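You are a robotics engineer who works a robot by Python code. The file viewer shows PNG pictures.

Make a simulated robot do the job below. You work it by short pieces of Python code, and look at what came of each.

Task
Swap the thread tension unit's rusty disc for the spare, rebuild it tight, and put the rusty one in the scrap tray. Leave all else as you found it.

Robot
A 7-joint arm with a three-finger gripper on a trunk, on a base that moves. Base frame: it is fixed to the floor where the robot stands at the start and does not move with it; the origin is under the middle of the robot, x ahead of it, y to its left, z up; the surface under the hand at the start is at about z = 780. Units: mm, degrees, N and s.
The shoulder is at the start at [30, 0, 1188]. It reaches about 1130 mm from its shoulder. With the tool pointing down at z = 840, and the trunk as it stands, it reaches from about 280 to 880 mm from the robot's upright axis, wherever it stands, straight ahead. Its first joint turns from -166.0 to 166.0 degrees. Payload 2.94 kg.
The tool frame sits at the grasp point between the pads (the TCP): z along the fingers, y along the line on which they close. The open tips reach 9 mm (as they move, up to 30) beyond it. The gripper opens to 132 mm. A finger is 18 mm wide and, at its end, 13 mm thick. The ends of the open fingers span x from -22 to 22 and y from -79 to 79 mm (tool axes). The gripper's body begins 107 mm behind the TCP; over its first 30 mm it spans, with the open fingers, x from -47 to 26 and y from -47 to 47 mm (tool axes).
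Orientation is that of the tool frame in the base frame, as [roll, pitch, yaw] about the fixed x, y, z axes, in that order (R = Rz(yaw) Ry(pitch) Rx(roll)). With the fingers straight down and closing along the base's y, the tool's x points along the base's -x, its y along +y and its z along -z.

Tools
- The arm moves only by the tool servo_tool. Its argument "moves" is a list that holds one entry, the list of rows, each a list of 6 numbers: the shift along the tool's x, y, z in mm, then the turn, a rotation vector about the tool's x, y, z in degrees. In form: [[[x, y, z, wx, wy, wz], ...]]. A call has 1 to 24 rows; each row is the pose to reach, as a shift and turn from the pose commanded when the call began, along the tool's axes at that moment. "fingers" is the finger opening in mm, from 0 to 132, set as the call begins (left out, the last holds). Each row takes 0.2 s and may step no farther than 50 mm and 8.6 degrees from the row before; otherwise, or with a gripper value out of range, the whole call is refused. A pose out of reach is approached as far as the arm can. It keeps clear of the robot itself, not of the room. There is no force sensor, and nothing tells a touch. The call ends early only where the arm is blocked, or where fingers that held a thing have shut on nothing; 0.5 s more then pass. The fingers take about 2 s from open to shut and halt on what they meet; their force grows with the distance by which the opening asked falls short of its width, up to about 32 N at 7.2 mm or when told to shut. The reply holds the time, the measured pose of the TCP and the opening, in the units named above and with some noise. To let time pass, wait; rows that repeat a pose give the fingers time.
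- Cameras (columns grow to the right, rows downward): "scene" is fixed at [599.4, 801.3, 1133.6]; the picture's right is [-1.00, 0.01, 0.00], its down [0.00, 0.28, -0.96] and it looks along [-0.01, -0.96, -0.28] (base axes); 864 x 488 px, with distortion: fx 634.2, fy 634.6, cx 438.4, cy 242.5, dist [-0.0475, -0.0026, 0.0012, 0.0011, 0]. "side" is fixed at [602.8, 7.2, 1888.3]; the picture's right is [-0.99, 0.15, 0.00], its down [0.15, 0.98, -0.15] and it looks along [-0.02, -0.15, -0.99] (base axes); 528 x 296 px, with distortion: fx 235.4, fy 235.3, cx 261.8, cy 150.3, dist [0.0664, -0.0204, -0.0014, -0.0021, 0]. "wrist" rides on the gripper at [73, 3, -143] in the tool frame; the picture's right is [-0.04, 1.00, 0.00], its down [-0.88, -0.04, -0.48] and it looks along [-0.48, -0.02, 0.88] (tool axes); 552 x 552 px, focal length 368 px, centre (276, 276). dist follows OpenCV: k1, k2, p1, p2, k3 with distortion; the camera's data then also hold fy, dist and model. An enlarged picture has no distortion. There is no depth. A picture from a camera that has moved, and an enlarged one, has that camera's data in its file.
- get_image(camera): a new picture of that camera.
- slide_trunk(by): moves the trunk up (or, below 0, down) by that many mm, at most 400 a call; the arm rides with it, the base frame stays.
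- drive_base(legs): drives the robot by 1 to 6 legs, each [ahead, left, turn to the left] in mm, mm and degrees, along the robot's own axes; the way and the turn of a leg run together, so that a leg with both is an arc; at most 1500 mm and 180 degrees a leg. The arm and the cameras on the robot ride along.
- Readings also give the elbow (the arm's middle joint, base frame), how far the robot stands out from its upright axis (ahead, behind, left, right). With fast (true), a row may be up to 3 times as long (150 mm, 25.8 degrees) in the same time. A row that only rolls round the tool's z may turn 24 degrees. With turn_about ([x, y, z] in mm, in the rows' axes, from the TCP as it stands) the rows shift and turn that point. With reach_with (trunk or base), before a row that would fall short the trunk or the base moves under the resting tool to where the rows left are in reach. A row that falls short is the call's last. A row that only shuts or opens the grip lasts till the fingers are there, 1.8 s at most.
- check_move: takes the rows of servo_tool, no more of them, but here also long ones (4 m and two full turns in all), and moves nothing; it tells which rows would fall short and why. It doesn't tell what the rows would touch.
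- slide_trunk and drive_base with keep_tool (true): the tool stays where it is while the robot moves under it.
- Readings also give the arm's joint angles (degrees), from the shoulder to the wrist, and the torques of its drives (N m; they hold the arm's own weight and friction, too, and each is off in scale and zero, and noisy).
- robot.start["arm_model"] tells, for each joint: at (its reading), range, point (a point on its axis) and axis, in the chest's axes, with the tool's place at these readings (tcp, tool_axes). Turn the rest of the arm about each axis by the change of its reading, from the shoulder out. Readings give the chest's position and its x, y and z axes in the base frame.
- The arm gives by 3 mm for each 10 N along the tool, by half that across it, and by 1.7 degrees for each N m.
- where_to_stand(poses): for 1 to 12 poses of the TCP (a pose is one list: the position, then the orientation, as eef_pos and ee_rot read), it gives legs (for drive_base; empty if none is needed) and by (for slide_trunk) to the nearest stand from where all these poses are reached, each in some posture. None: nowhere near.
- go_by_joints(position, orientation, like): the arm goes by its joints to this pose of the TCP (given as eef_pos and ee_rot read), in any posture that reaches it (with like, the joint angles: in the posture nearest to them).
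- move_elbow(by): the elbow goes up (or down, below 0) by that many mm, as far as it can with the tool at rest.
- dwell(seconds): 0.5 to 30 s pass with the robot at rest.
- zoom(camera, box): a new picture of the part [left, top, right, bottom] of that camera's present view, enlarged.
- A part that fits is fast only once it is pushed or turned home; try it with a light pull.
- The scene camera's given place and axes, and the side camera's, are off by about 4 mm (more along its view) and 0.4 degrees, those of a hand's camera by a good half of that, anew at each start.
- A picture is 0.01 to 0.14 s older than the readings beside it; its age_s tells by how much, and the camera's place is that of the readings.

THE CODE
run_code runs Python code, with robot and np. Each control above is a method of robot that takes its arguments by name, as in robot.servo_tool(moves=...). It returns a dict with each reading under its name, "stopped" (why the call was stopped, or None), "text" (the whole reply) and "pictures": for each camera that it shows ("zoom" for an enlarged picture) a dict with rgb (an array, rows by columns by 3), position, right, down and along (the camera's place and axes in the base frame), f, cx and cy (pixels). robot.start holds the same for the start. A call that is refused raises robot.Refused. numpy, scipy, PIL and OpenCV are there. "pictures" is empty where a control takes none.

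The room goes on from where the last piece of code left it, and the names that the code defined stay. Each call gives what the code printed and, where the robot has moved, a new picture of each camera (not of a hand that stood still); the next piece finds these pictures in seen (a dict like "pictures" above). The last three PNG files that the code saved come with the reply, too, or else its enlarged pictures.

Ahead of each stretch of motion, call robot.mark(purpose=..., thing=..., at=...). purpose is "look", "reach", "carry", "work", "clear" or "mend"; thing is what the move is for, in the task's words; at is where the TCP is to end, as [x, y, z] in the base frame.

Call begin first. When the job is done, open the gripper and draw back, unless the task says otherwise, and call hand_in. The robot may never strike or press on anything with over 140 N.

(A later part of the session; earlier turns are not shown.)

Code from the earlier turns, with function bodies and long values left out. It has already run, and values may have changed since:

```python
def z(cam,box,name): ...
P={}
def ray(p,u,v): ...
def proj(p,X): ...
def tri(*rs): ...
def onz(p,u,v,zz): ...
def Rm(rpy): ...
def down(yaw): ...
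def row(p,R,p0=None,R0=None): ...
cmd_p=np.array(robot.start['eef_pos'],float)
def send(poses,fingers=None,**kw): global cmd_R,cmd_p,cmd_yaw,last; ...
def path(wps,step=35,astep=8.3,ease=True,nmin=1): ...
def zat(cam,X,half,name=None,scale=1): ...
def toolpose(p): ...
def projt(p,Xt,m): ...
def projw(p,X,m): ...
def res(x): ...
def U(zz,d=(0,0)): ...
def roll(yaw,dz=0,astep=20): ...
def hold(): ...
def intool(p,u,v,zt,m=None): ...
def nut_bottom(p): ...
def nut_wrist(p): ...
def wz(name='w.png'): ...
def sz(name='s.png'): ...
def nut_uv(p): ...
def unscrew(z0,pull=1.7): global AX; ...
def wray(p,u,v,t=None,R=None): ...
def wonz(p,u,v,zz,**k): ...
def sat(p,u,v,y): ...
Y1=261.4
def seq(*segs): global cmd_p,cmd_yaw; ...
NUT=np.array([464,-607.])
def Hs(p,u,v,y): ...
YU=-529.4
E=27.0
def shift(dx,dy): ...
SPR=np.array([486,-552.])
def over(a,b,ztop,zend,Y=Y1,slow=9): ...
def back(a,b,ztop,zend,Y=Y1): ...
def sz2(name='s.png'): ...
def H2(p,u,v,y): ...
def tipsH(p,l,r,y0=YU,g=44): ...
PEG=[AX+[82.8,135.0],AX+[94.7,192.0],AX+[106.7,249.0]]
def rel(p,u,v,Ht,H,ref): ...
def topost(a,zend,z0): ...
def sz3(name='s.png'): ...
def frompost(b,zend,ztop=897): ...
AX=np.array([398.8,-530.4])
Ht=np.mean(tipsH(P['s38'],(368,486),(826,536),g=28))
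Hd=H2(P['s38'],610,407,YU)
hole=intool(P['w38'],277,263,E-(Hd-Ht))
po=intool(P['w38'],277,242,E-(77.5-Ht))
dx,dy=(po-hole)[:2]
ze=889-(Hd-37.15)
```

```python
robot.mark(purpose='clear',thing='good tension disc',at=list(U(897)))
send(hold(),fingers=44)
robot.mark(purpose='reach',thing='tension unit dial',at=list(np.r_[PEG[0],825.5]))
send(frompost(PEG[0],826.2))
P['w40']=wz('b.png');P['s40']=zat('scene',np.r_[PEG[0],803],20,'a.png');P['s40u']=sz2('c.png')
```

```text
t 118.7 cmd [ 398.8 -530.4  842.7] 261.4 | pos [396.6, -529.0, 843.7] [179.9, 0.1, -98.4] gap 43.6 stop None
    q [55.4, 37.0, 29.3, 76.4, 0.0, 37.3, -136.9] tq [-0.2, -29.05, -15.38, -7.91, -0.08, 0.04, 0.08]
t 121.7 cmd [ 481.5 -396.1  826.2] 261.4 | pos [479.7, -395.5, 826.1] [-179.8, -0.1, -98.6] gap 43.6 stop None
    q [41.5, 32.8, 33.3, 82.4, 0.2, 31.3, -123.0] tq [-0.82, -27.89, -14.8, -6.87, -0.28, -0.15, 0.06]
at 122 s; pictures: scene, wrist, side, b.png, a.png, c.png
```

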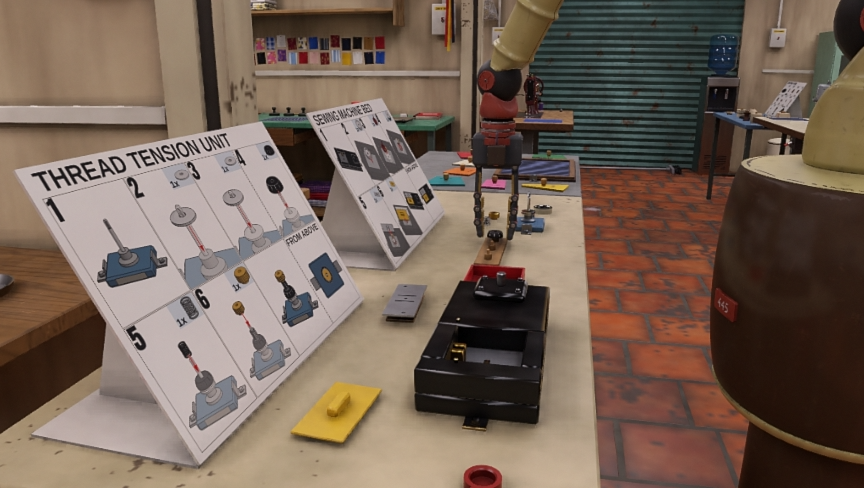

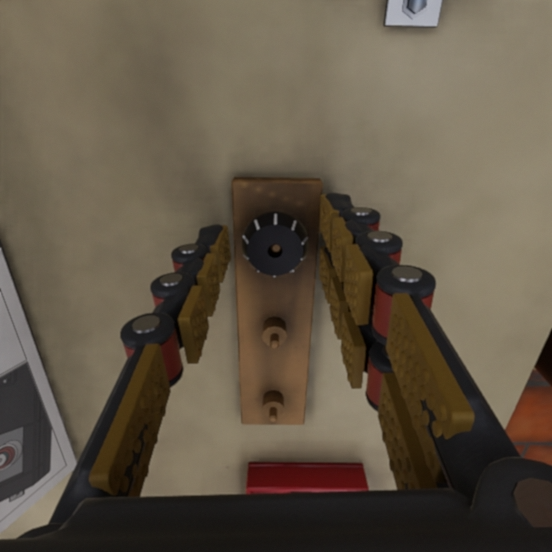

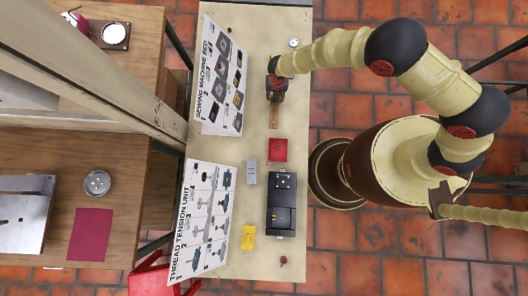

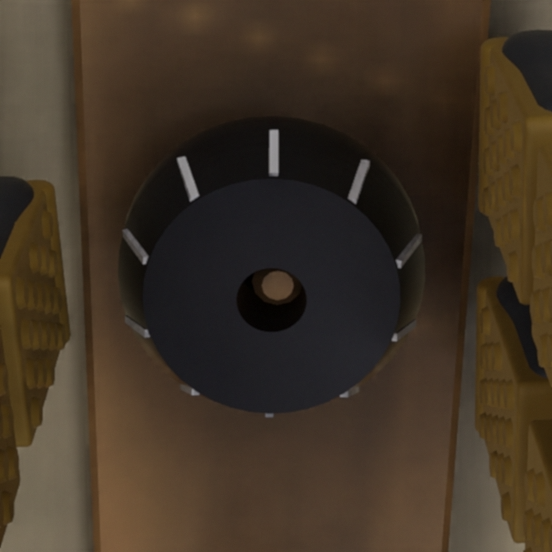

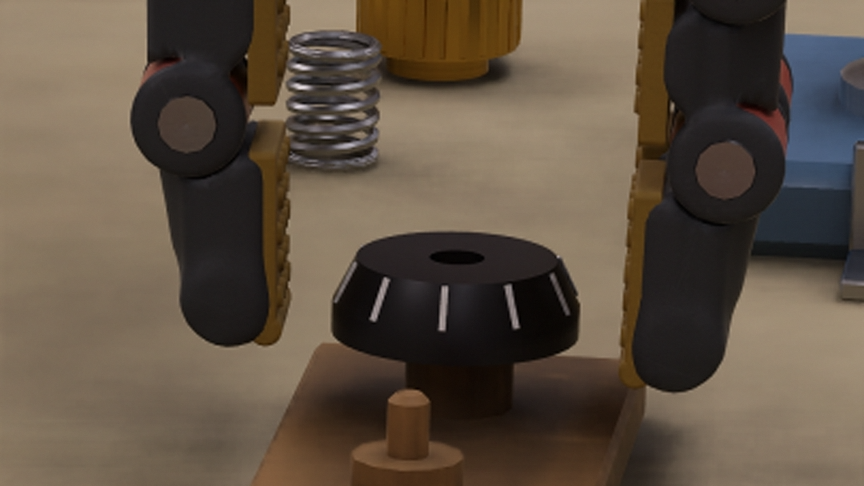

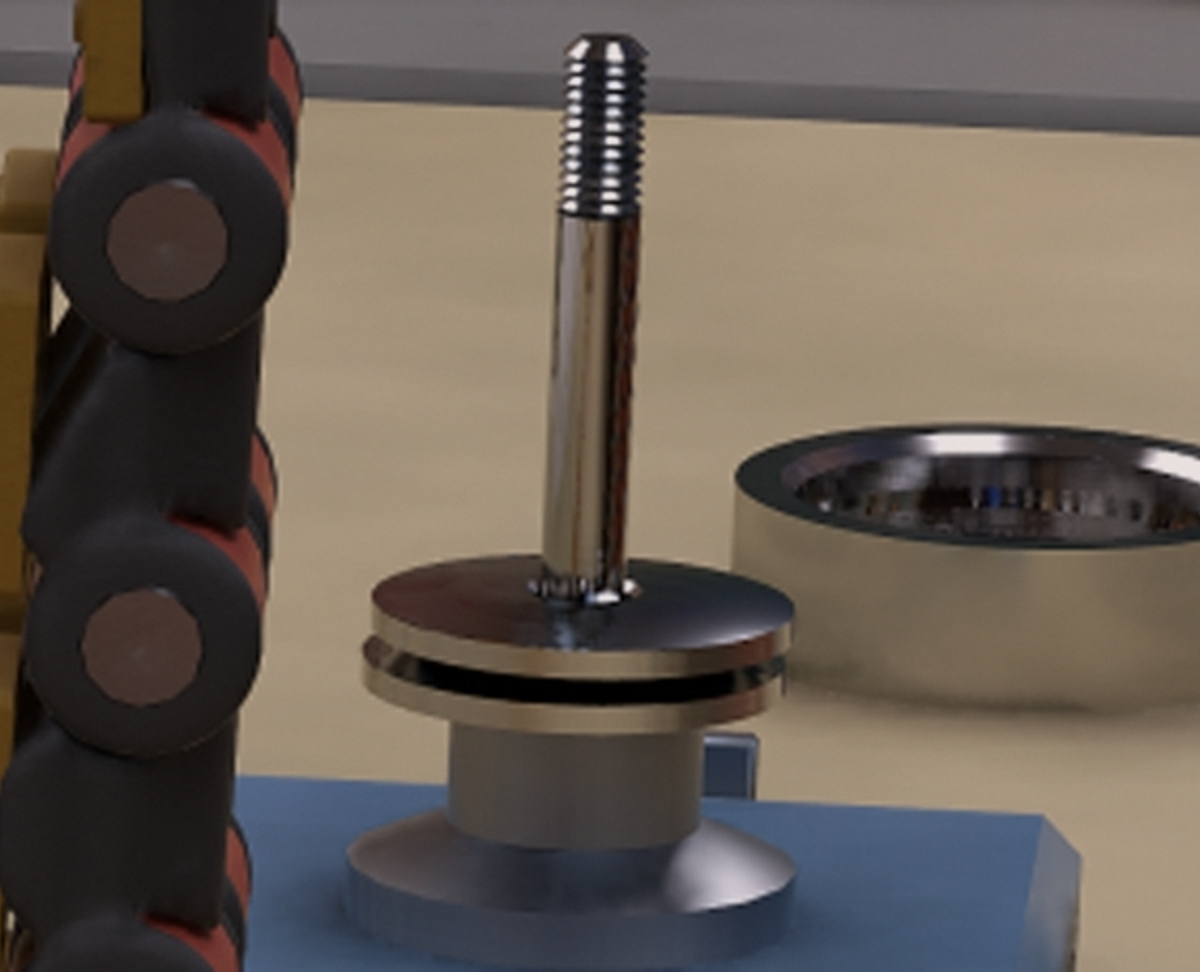

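```python
send(hold(),fingers=26.5)
assert 28.5<last['finger_gap']<32.5
robot.mark(purpose='carry',thing='tension unit dial',at=list(U(846)))
send(topost(PEG[0],888.7,826.2))
P['w41']=wz('b.png');P['s41']=sz3('a.png')
```

```text
t 123.2 cmd [ 481.5 -396.1  826.2] 261.4 | pos [479.5, -395.4, 826.5] [-179.9, 0.0, -98.6] gap 30.7 stop None
    q [41.5, 32.8, 33.2, 82.4, 0.1, 31.5, -123.0] tq [-0.07, -27.96, -14.82, -6.43, -0.2, 0.02, 0.06]
t 126.2 cmd [ 398.8 -530.4  888.7] 261.4 | pos [397.3, -530.0, 889.6] [-179.9, 0.0, -98.6] gap 30.7 stop None
    q [55.4, 33.0, 28.5, 77.6, 0.1, 40.7, -136.9] tq [0.79, -29.16, -15.26, -8.48, -0.16, -0.04, -0.05]
at 126 s; pictures: scene, wrist, side, b.png, a.png
```

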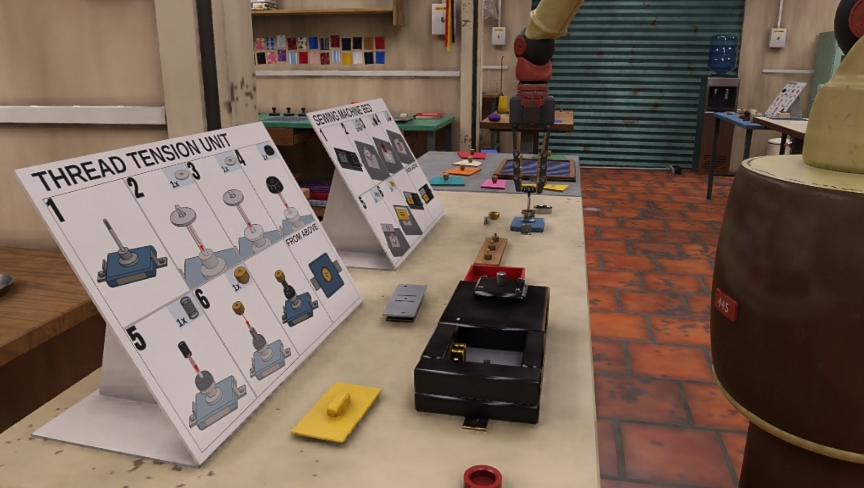

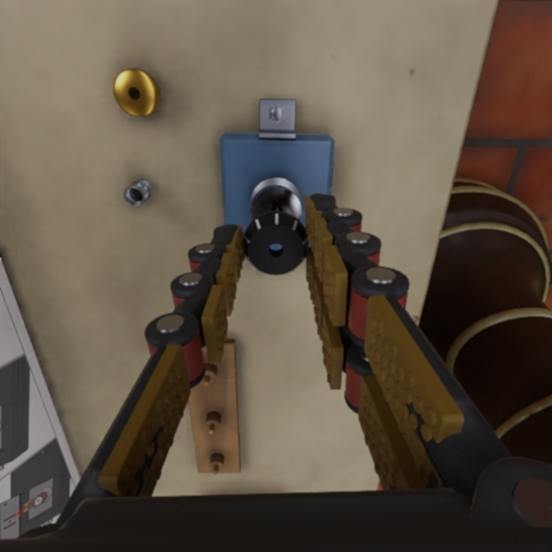

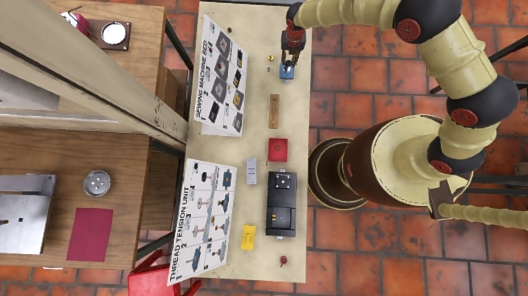

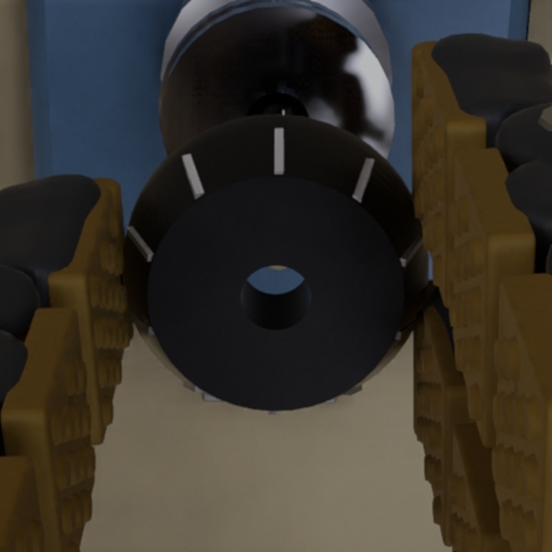

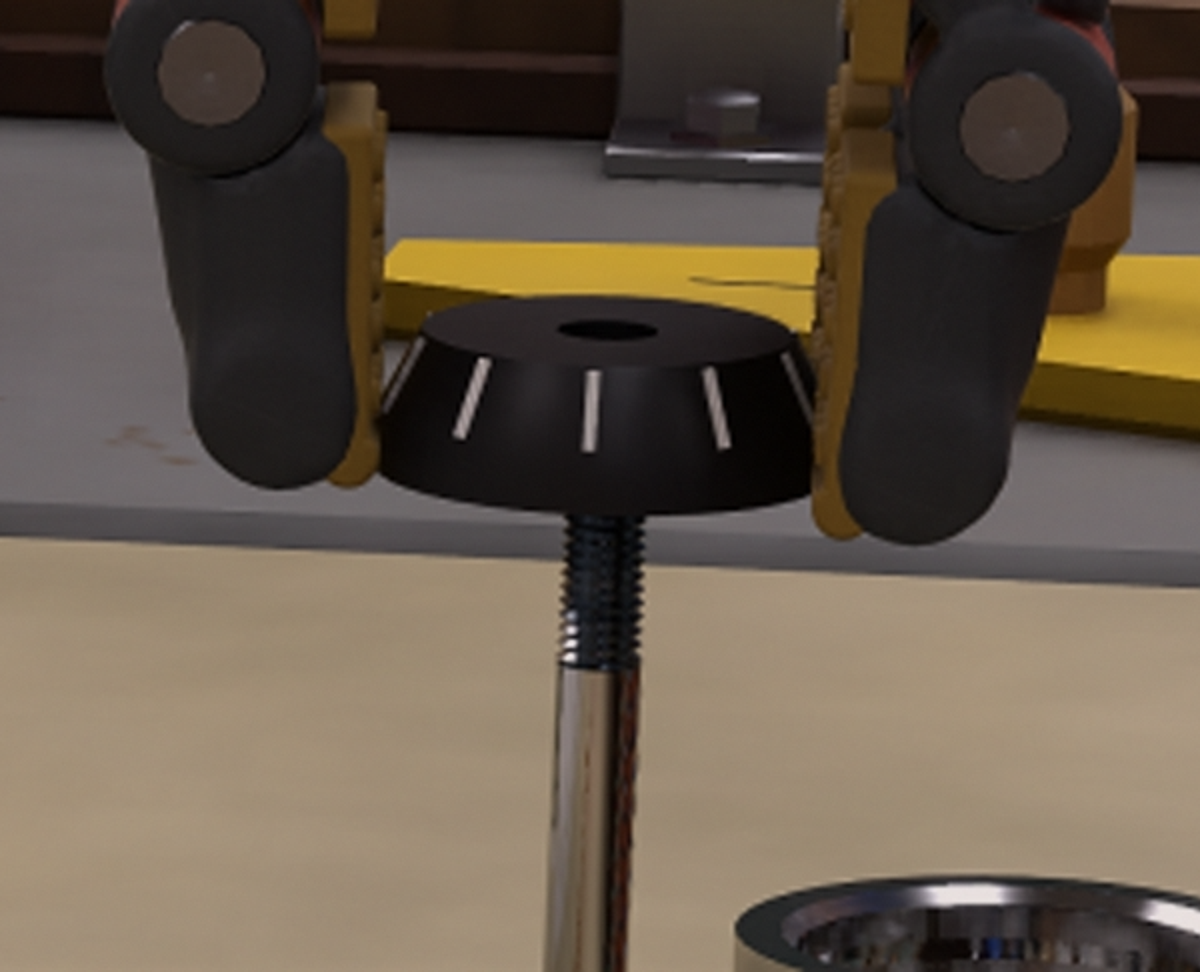

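```python
Ht=np.mean(tipsH(P['s41'],(348,488),(836,541),g=31));Hd=H2(P['s41'],607,330,YU)
hole=intool(P['w41'],276,297.5,E-(Hd-Ht));po=intool(P['w41'],278.5,247,E-(77.5-Ht));print(Ht,Hd,hole,po)
dx,dy=(po-hole)[:2];dy-=0.2;print(dx,dy);assert abs(dx)<1 and abs(dy)<1
AX=AX+shift(0.8*dx,0.8*dy)
ze=888.7-(Hd-47.3);print(ze)
send(seq((U(881),Y1,2.6),(U(ze+4),Y1,7),(U(ze),Y1,2.2)))
P['w42']=wz('b.png');P['s42']=sz2('a.png')
```

```text
78.86500000000001 89.02 [-1.38  0.52 16.84] [-0.67  0.86 28.37]
0.7099999999999999 0.13999999999999996
846.98
t 128.4 cmd [ 398.6 -530.9  847. ] 261.4 | pos [395.7, -530.6, 847.5] [-179.9, 0.0, -98.6] gap 30.7 stop None
    q [55.4, 36.4, 29.7, 76.1, 0.1, 37.7, -137.0] tq [0.03, -29.64, -15.41, -8.72, -0.22, 0.05, 0.04]
at 128 s; pictures: scene, wrist, side, b.png, a.png
```

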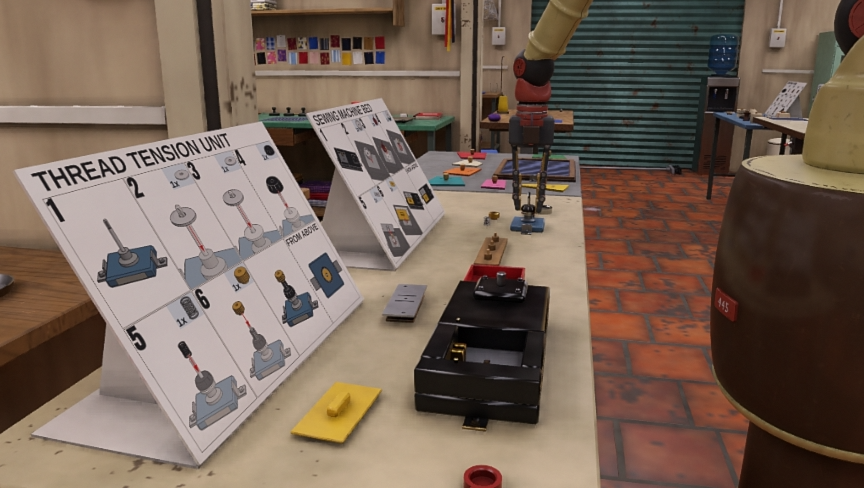

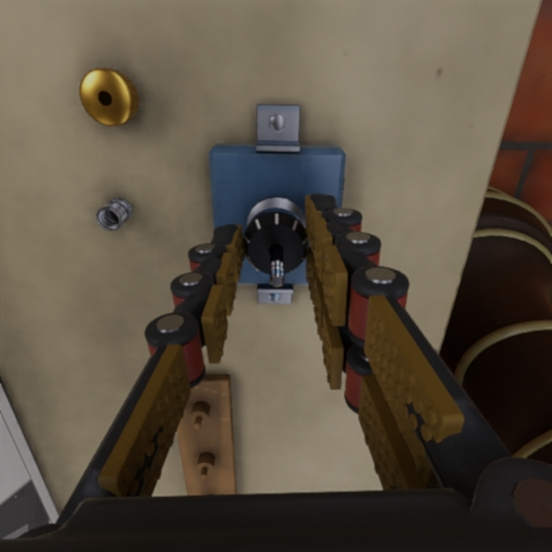

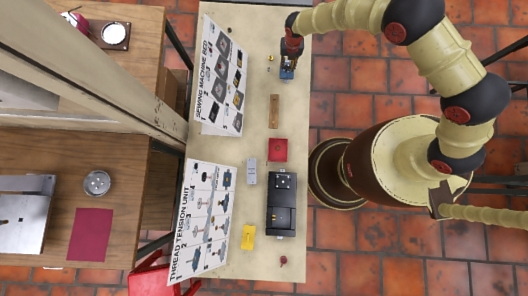

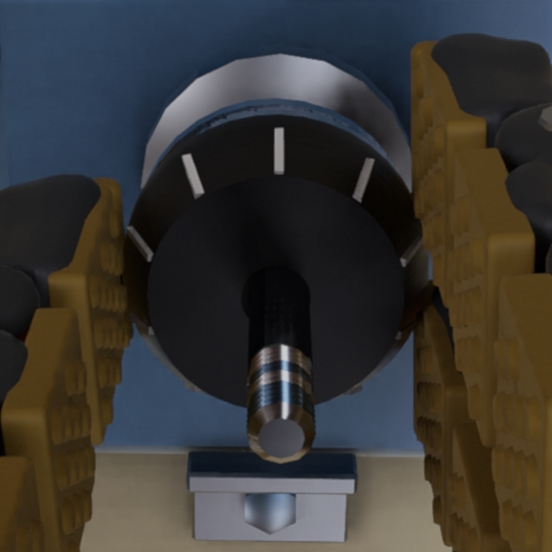

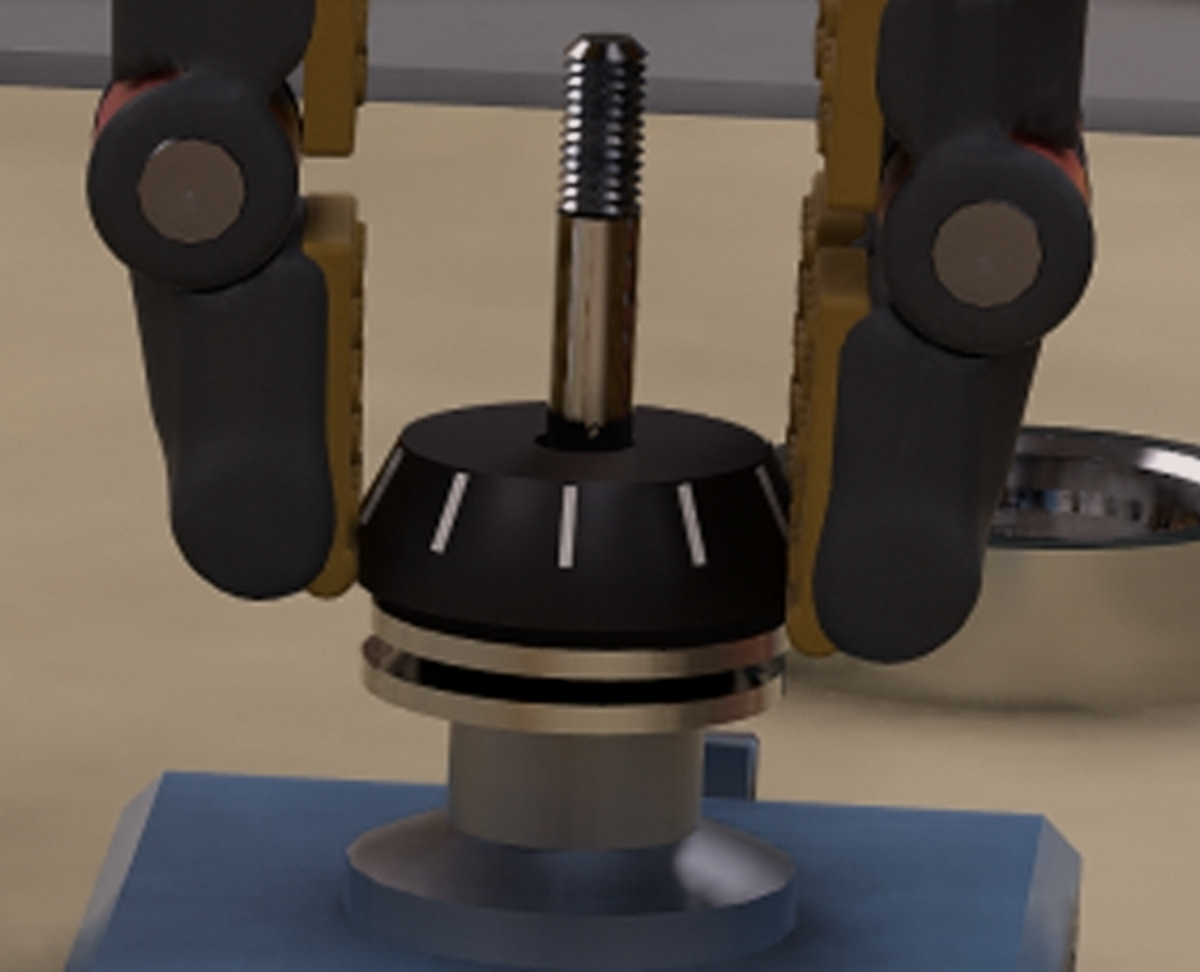

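```python
send([(U(ze-0.9),Y1)],fingers=44)
if last['finger_gap']<41: send(hold(),fingers=44)
robot.mark(purpose='reach',thing='tension unit spring',at=list(np.r_[SPR,815.3]))
send(frompost(SPR,815.5))
P['w43']=wz('b.png');P['s43']=zat('scene',np.r_[SPR,790],30,'a.png');P['s43u']=sz2('c.png')
```

```text
t 129.2 cmd [ 398.6 -530.9  846.1] 261.4 | pos [397.9, -530.9, 846.9] [-179.9, 0.0, -98.6] gap 43.9 stop None
    q [55.4, 36.6, 29.6, 76.0, 0.0, 37.7, -136.9] tq [0.41, -30.3, -15.47, -8.11, -0.09, -0.03, -0.02]
t 132.2 cmd [ 486.  -552.   815.5] 261.4 | pos [483.8, -551.3, 815.4] [179.8, 0.2, -98.5] gap 43.9 stop None
    q [50.6, 48.8, 24.7, 62.8, 0.1, 43.6, -132.1] tq [-0.78, -32.52, -16.28, -8.77, -0.17, -0.04, 0.05]
at 132 s; pictures: scene, wrist, side, b.png, a.png, c.png
```

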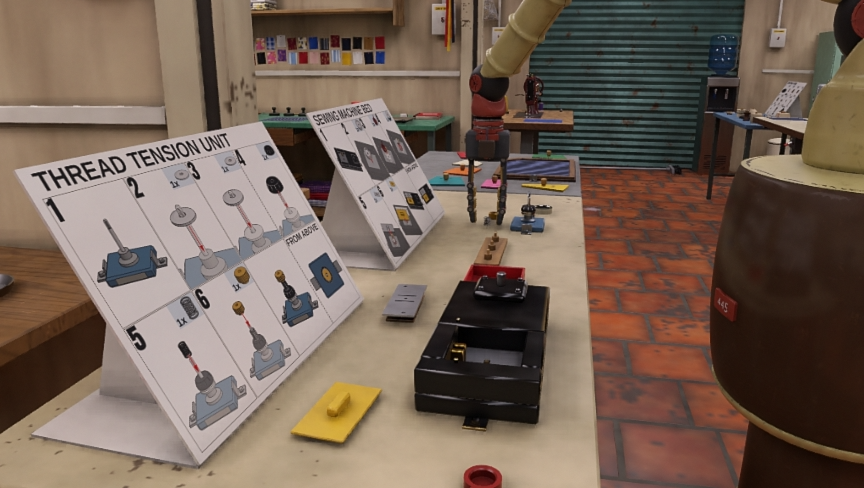

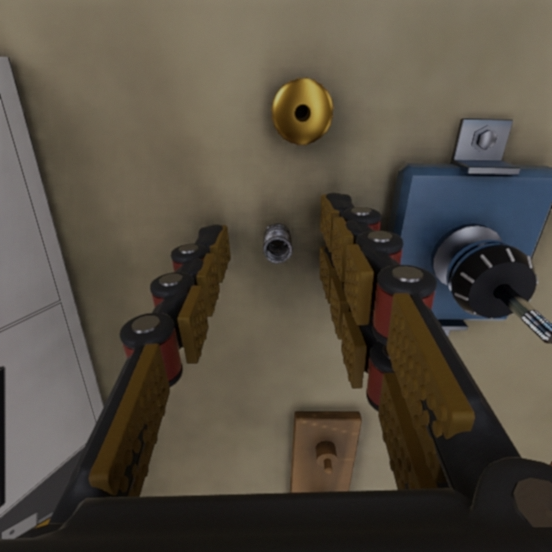

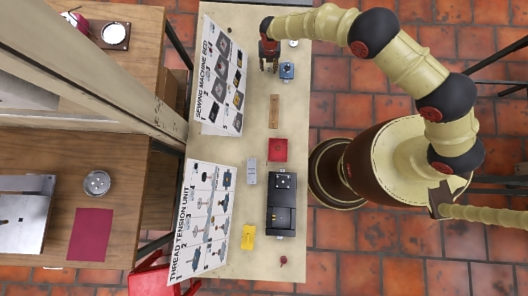

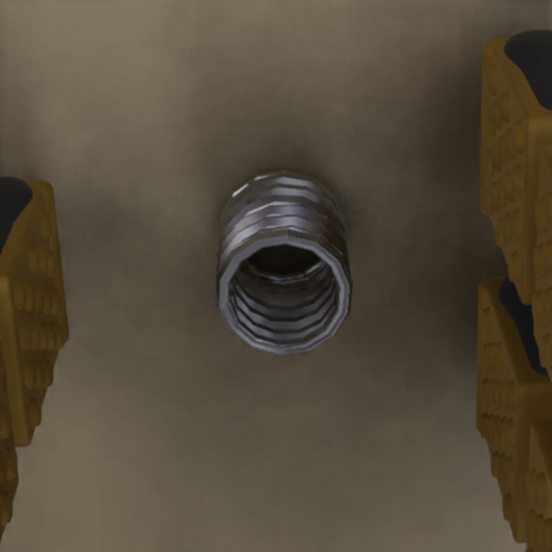

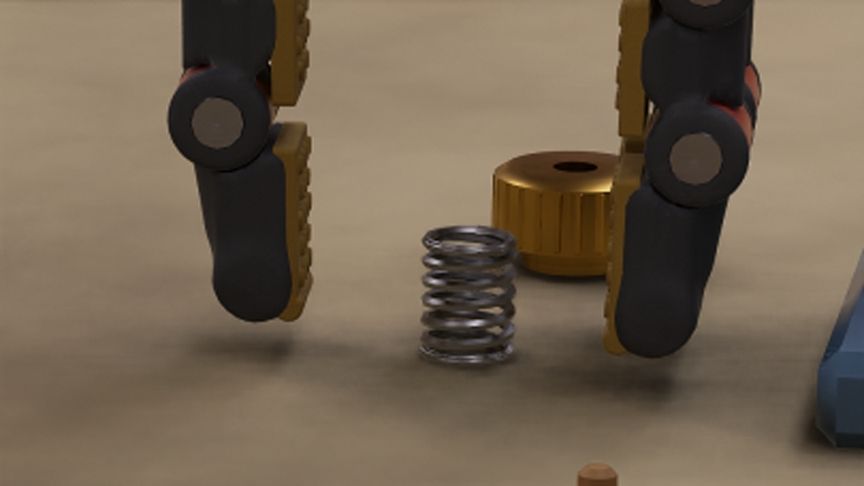

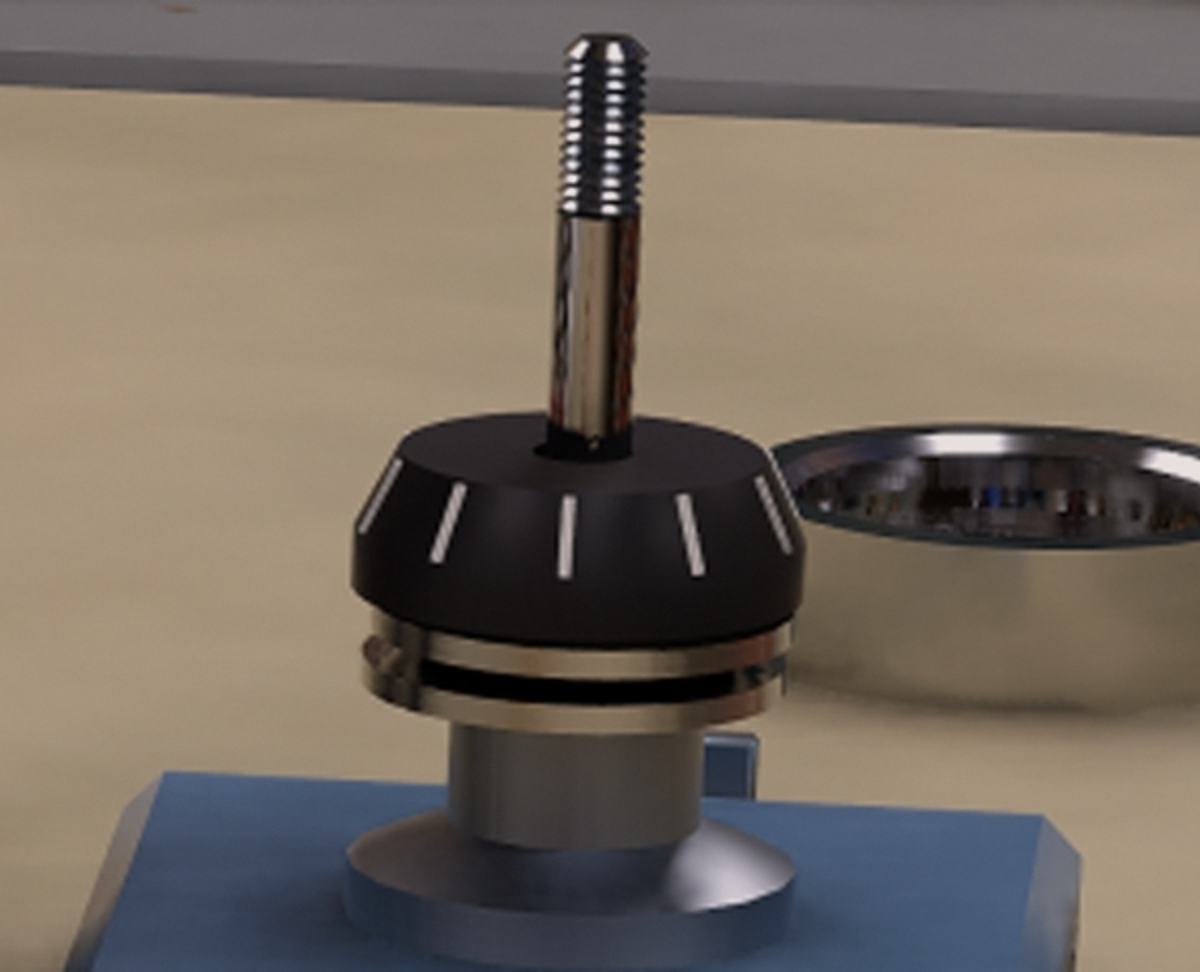

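```python
SPR=SPR+shift(0,0.6)
send([(np.r_[SPR,815.5],Y1)],fingers=5)
if last['finger_gap']>14: send(hold(),fingers=5)
assert 10<last['finger_gap']<14
AX=np.array([398.3,-530.3])
robot.mark(purpose='carry',thing='tension unit spring',at=list(U(863)))
def topost2(a,zend,z0,Y=Y1):
    a=np.array(a,float);d=AX-a;dY=Y-Y1
    return seq((np.r_[a,z0+6],Y1,6),(np.r_[a,z0+24],Y1,18),(np.r_[a+0.06*d,z0+55],Y1+0.25*dY,32),(np.r_[a+0.25*d,zend+2],Y1+0.5*dY,35),(np.r_[a+0.6*d,zend+12],Y1+0.75*dY,38),(np.r_[a+0.9*d,zend+10],Y1+0.95*dY,32),(U(zend+6),Y,14),(U(zend),Y,3))
send(topost2(SPR,895,815.5))
P['w44']=wz('b.png');P['s44']=sz3('a.png')
```

```text
t 134.3 cmd [ 485.4 -551.9  815.5] 261.4 | pos [484.2, -551.3, 815.7] [-179.8, 0.2, -98.7] gap 12.4 stop None
    q [50.8, 48.6, 24.9, 63.1, 0.6, 43.2, -132.7] tq [-0.48, -32.18, -16.49, -8.78, -0.25, 0.02, 0.07]
t 136.5 cmd [ 398.3 -530.3  895. ] 261.4 | pos [395.9, -529.9, 896.4] [179.9, 0.2, -98.6] gap 12.1 stop None
    q [55.4, 32.3, 28.7, 77.5, 0.0, 41.4, -136.8] tq [-0.66, -29.18, -15.69, -8.2, -0.21, -0.11, 0.09]
at 137 s; pictures: scene, wrist, side, b.png, a.png
```

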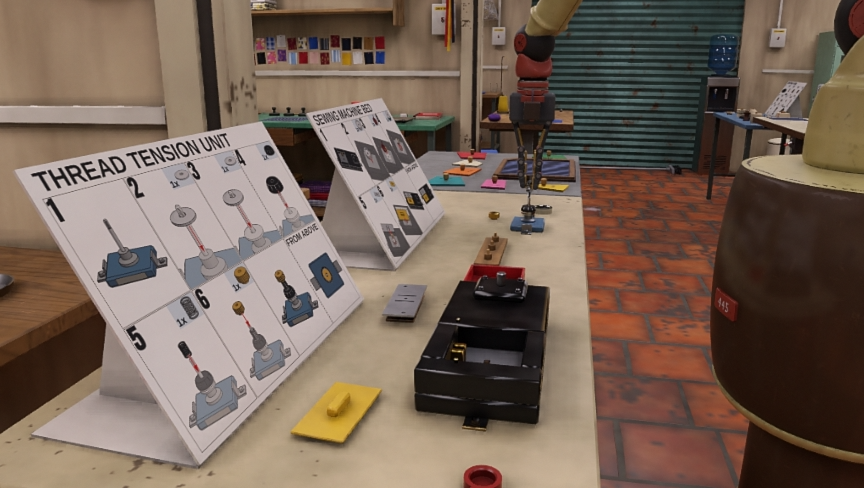

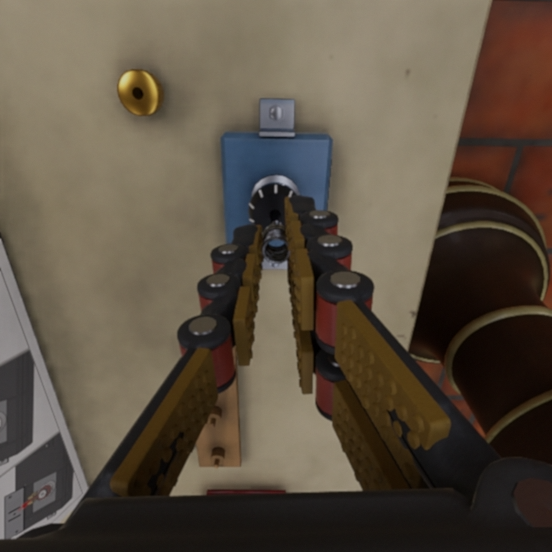

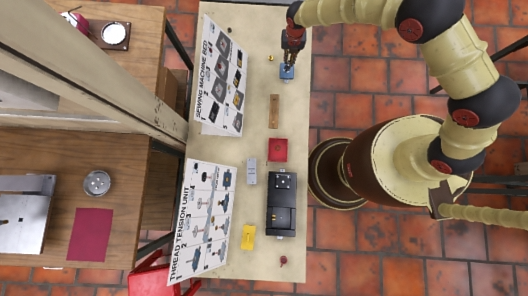

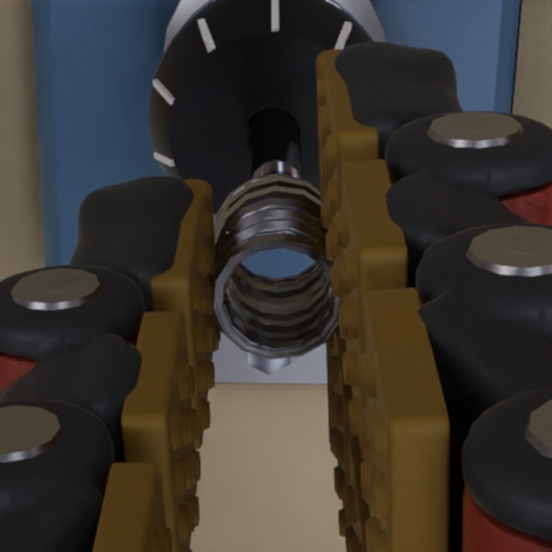

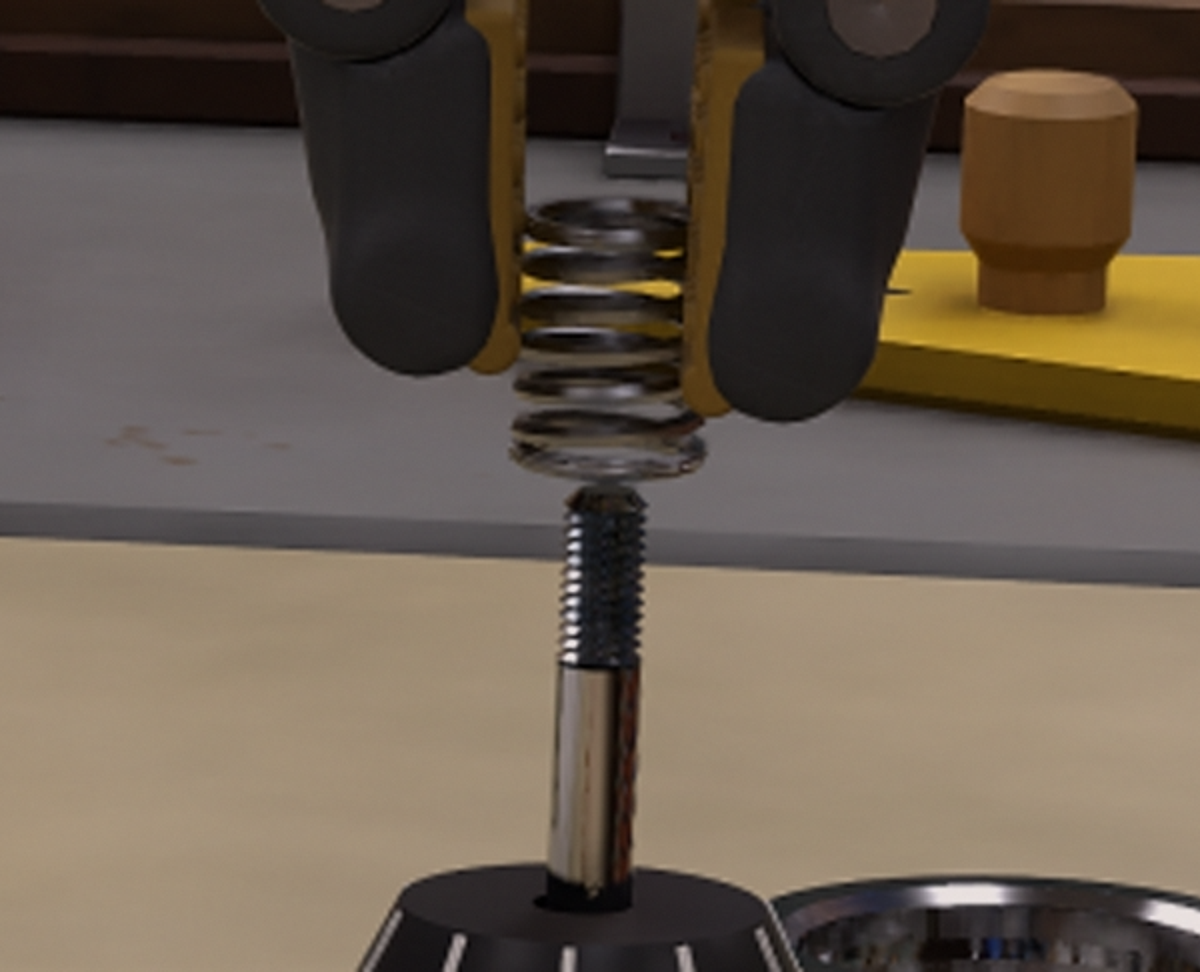

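```python
Hb=H2(P['s44'],608,480,YU+6.5);print(Hb,'dial hole edge',intool(P['w44'],274,108,E+(895-809.5)-47.3),'spring',intool(P['w44'],277,298,E+(895-809.5)-(Hb+18.5)))
ze=895-(Hb-47.3)-0.3;print(ze)
send(seq((U(889),Y1,3),(U(ze+4),Y1,7),(U(ze),Y1,2.2)))
P['w45']=wz('b.png');P['s45']=sz2('a.png')
```

```text
79.56 dial hole edge [ 2.75  0.61 65.2 ] spring [-0.34  0.66 14.44]
862.44
t 138.4 cmd [ 398.3 -530.3  862.4] 261.4 | pos [397.0, -530.1, 864.2] [179.9, 0.2, -98.5] gap 12.1 stop None
    q [55.4, 34.8, 29.7, 76.5, 0.0, 38.9, -136.9] tq [0.34, -28.29, -15.81, -8.83, -0.12, -0.14, 0.12]
at 138 s; pictures: scene, wrist, side, b.png, a.png
```

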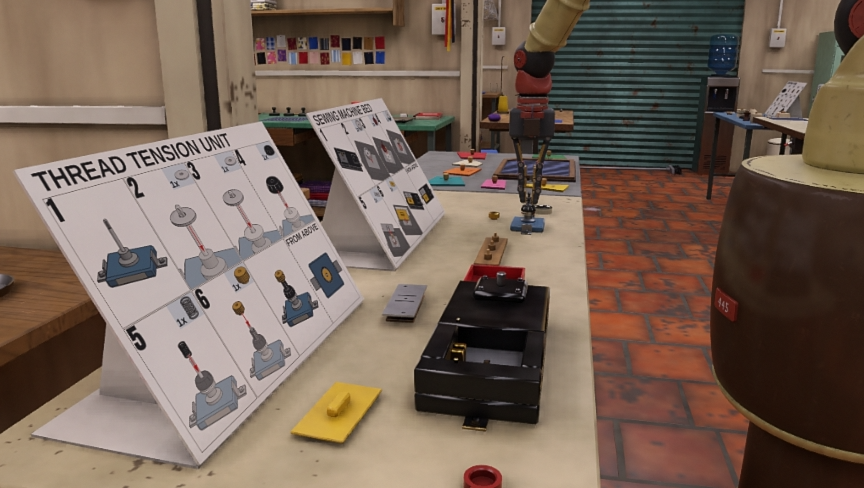

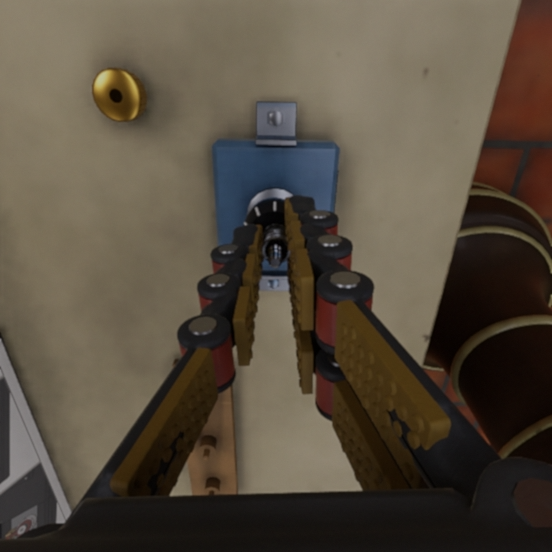

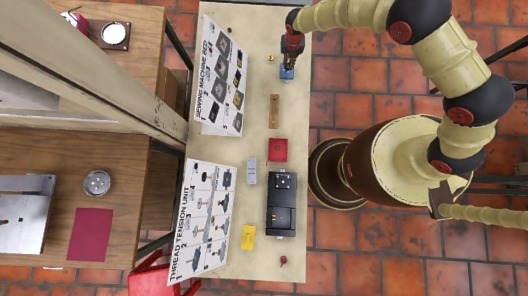

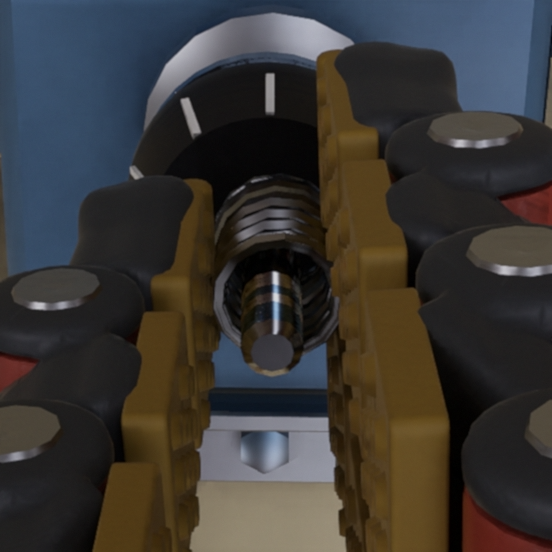

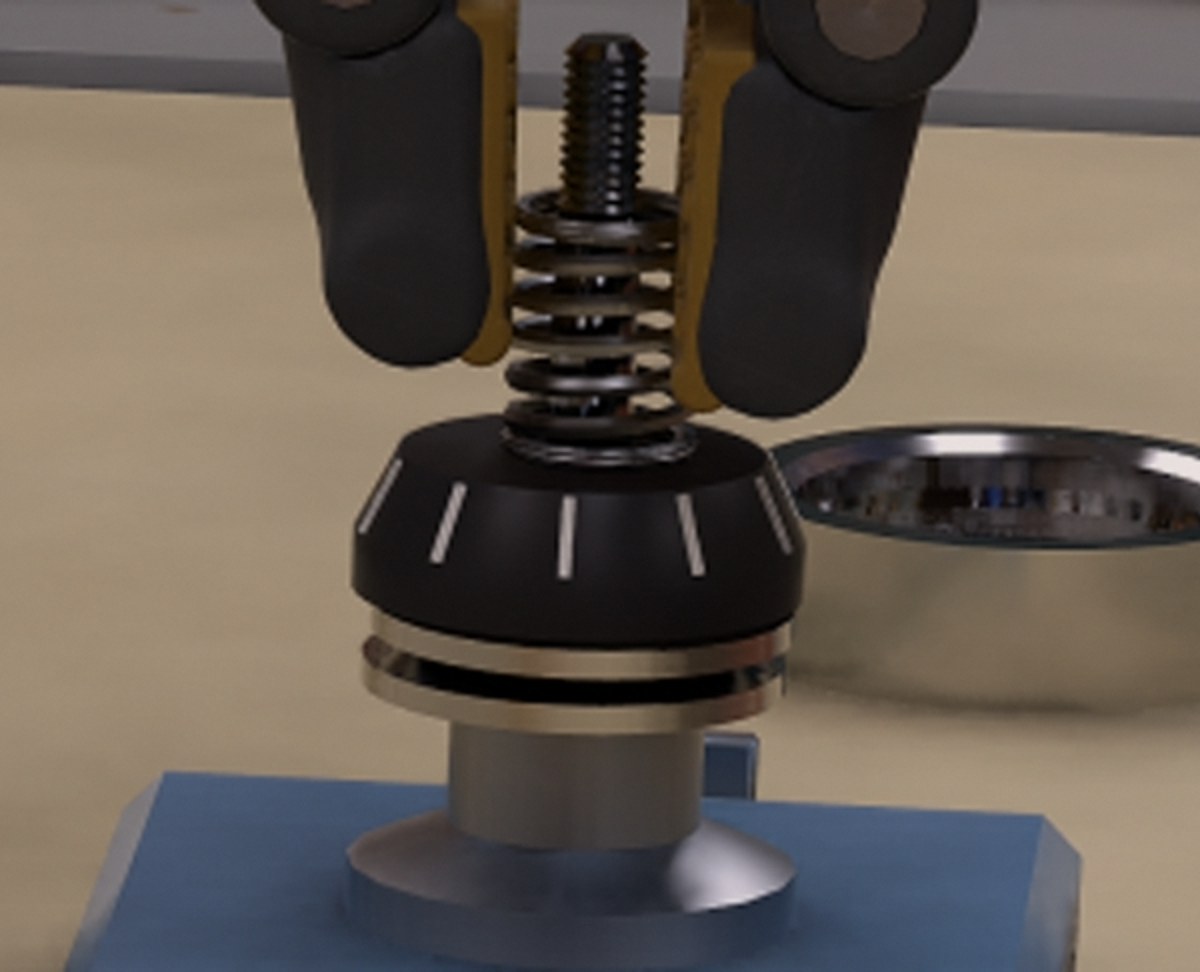

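```python
robot.mark(purpose='clear',thing='tension unit spring',at=list(U(897)))
send(hold(),fingers=38)
robot.mark(purpose='reach',thing='tension unit nut',at=list(np.r_[NUT,812.6]))
send(frompost(NUT,812.6))
P['w46']=wz('b.png');P['s46']=zat('scene',np.r_[NUT,790],30,'a.png');P['s46u']=sz2('c.png')
```

```text
t 139.4 cmd [ 398.3 -530.3  862.4] 261.4 | pos [396.6, -530.7, 862.2] [179.8, 0.2, -98.5] gap 37.9 stop None
    q [55.4, 34.9, 29.7, 76.4, 0.0, 38.9, -136.9] tq [0.11, -28.73, -15.22, -8.41, -0.25, -0.01, 0.01]
t 142.4 cmd [ 464.  -607.   812.6] 261.4 | pos [462.7, -606.6, 812.8] [180.0, 0.1, -98.5] gap 37.9 stop None
    q [54.6, 53.5, 22.2, 57.0, 0.1, 47.1, -136.1] tq [0.1, -34.8, -16.37, -8.97, -0.12, -0.1, 0.06]
at 142 s; pictures: scene, wrist, side, b.png, a.png, c.png
```

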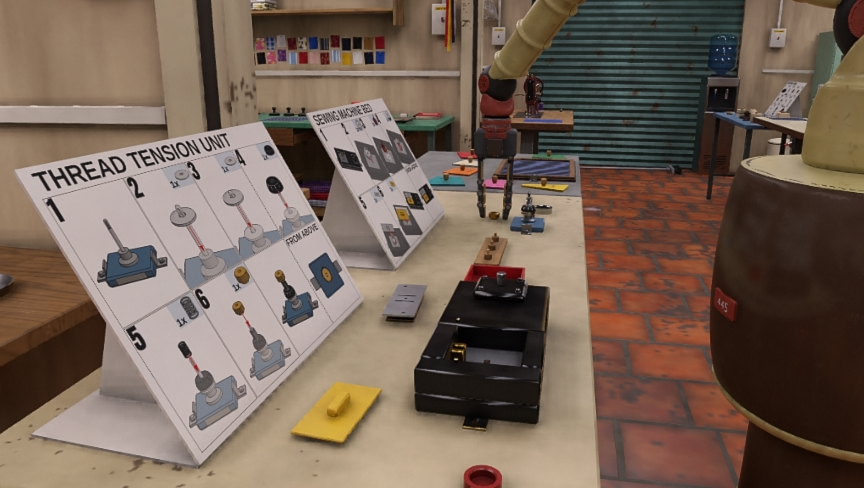

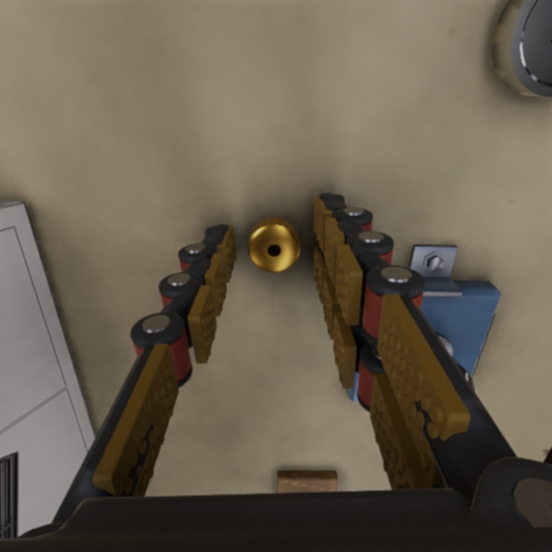

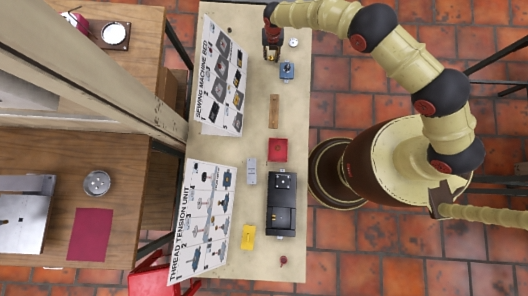

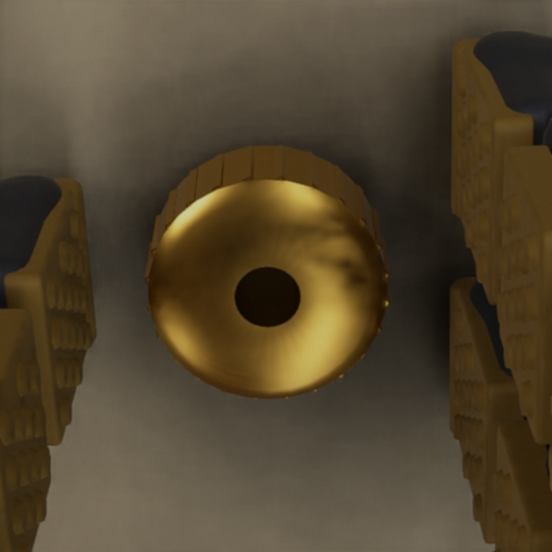

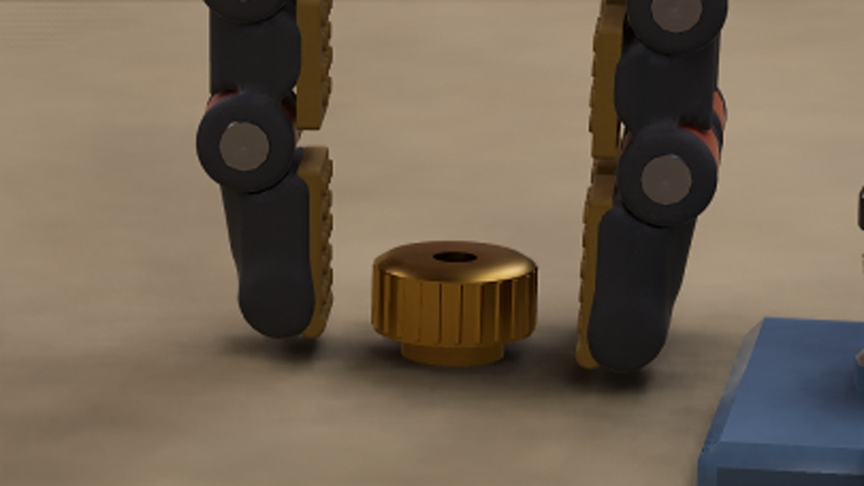

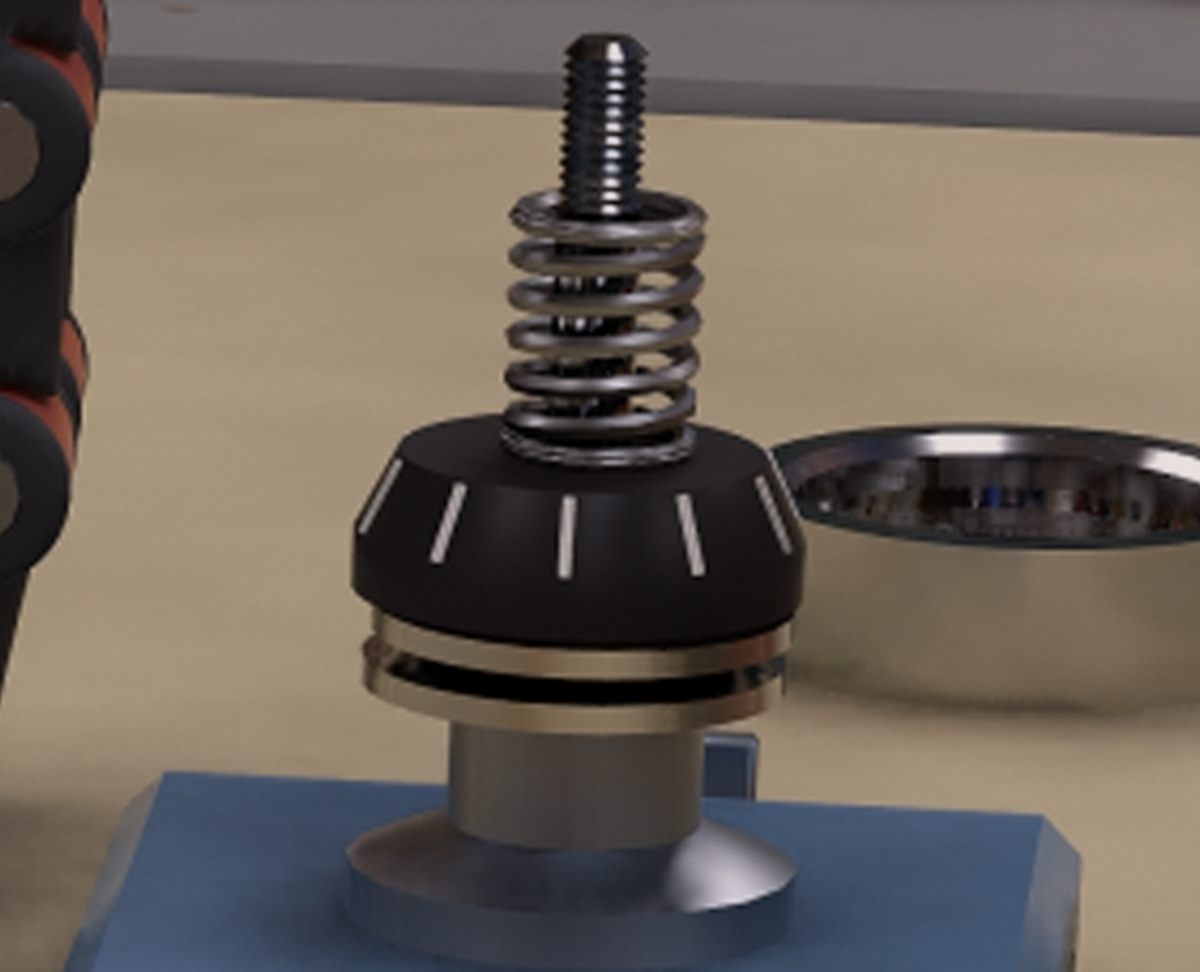

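```python
send(hold(),fingers=16)
assert 21<last['finger_gap']<25
AX=np.array([398.5,-530.2])
robot.mark(purpose='carry',thing='tension unit nut',at=list(U(881)))
send(topost2(NUT,892.3,812.6,Y=288))
P['w47']=wz('b.png');P['s47']=sz3('a.png');P['w47b']=z('wrist',[216,110,336,230],'c.png')
```

```text
t 144.0 cmd [ 464.  -607.   812.6] 261.4 | pos [462.8, -606.7, 812.8] [179.8, 0.2, -98.5] gap 22.3 stop None
    q [54.6, 53.7, 22.1, 56.8, 0.0, 47.3, -136.1] tq [0.34, -33.76, -16.32, -8.68, -0.27, -0.07, 0.04]
t 146.3 cmd [ 398.5 -530.2  892.3] 288.0 | pos [395.8, -529.9, 892.0] [-179.8, 0.2, -71.8] gap 22.3 stop None
    q [55.5, 32.1, 29.2, 77.3, 0.4, 41.2, -163.9] tq [-0.6, -27.9, -15.5, -8.92, -0.12, -0.14, 0.05]
at 146 s; pictures: scene, wrist, side, b.png, a.png, c.png
```

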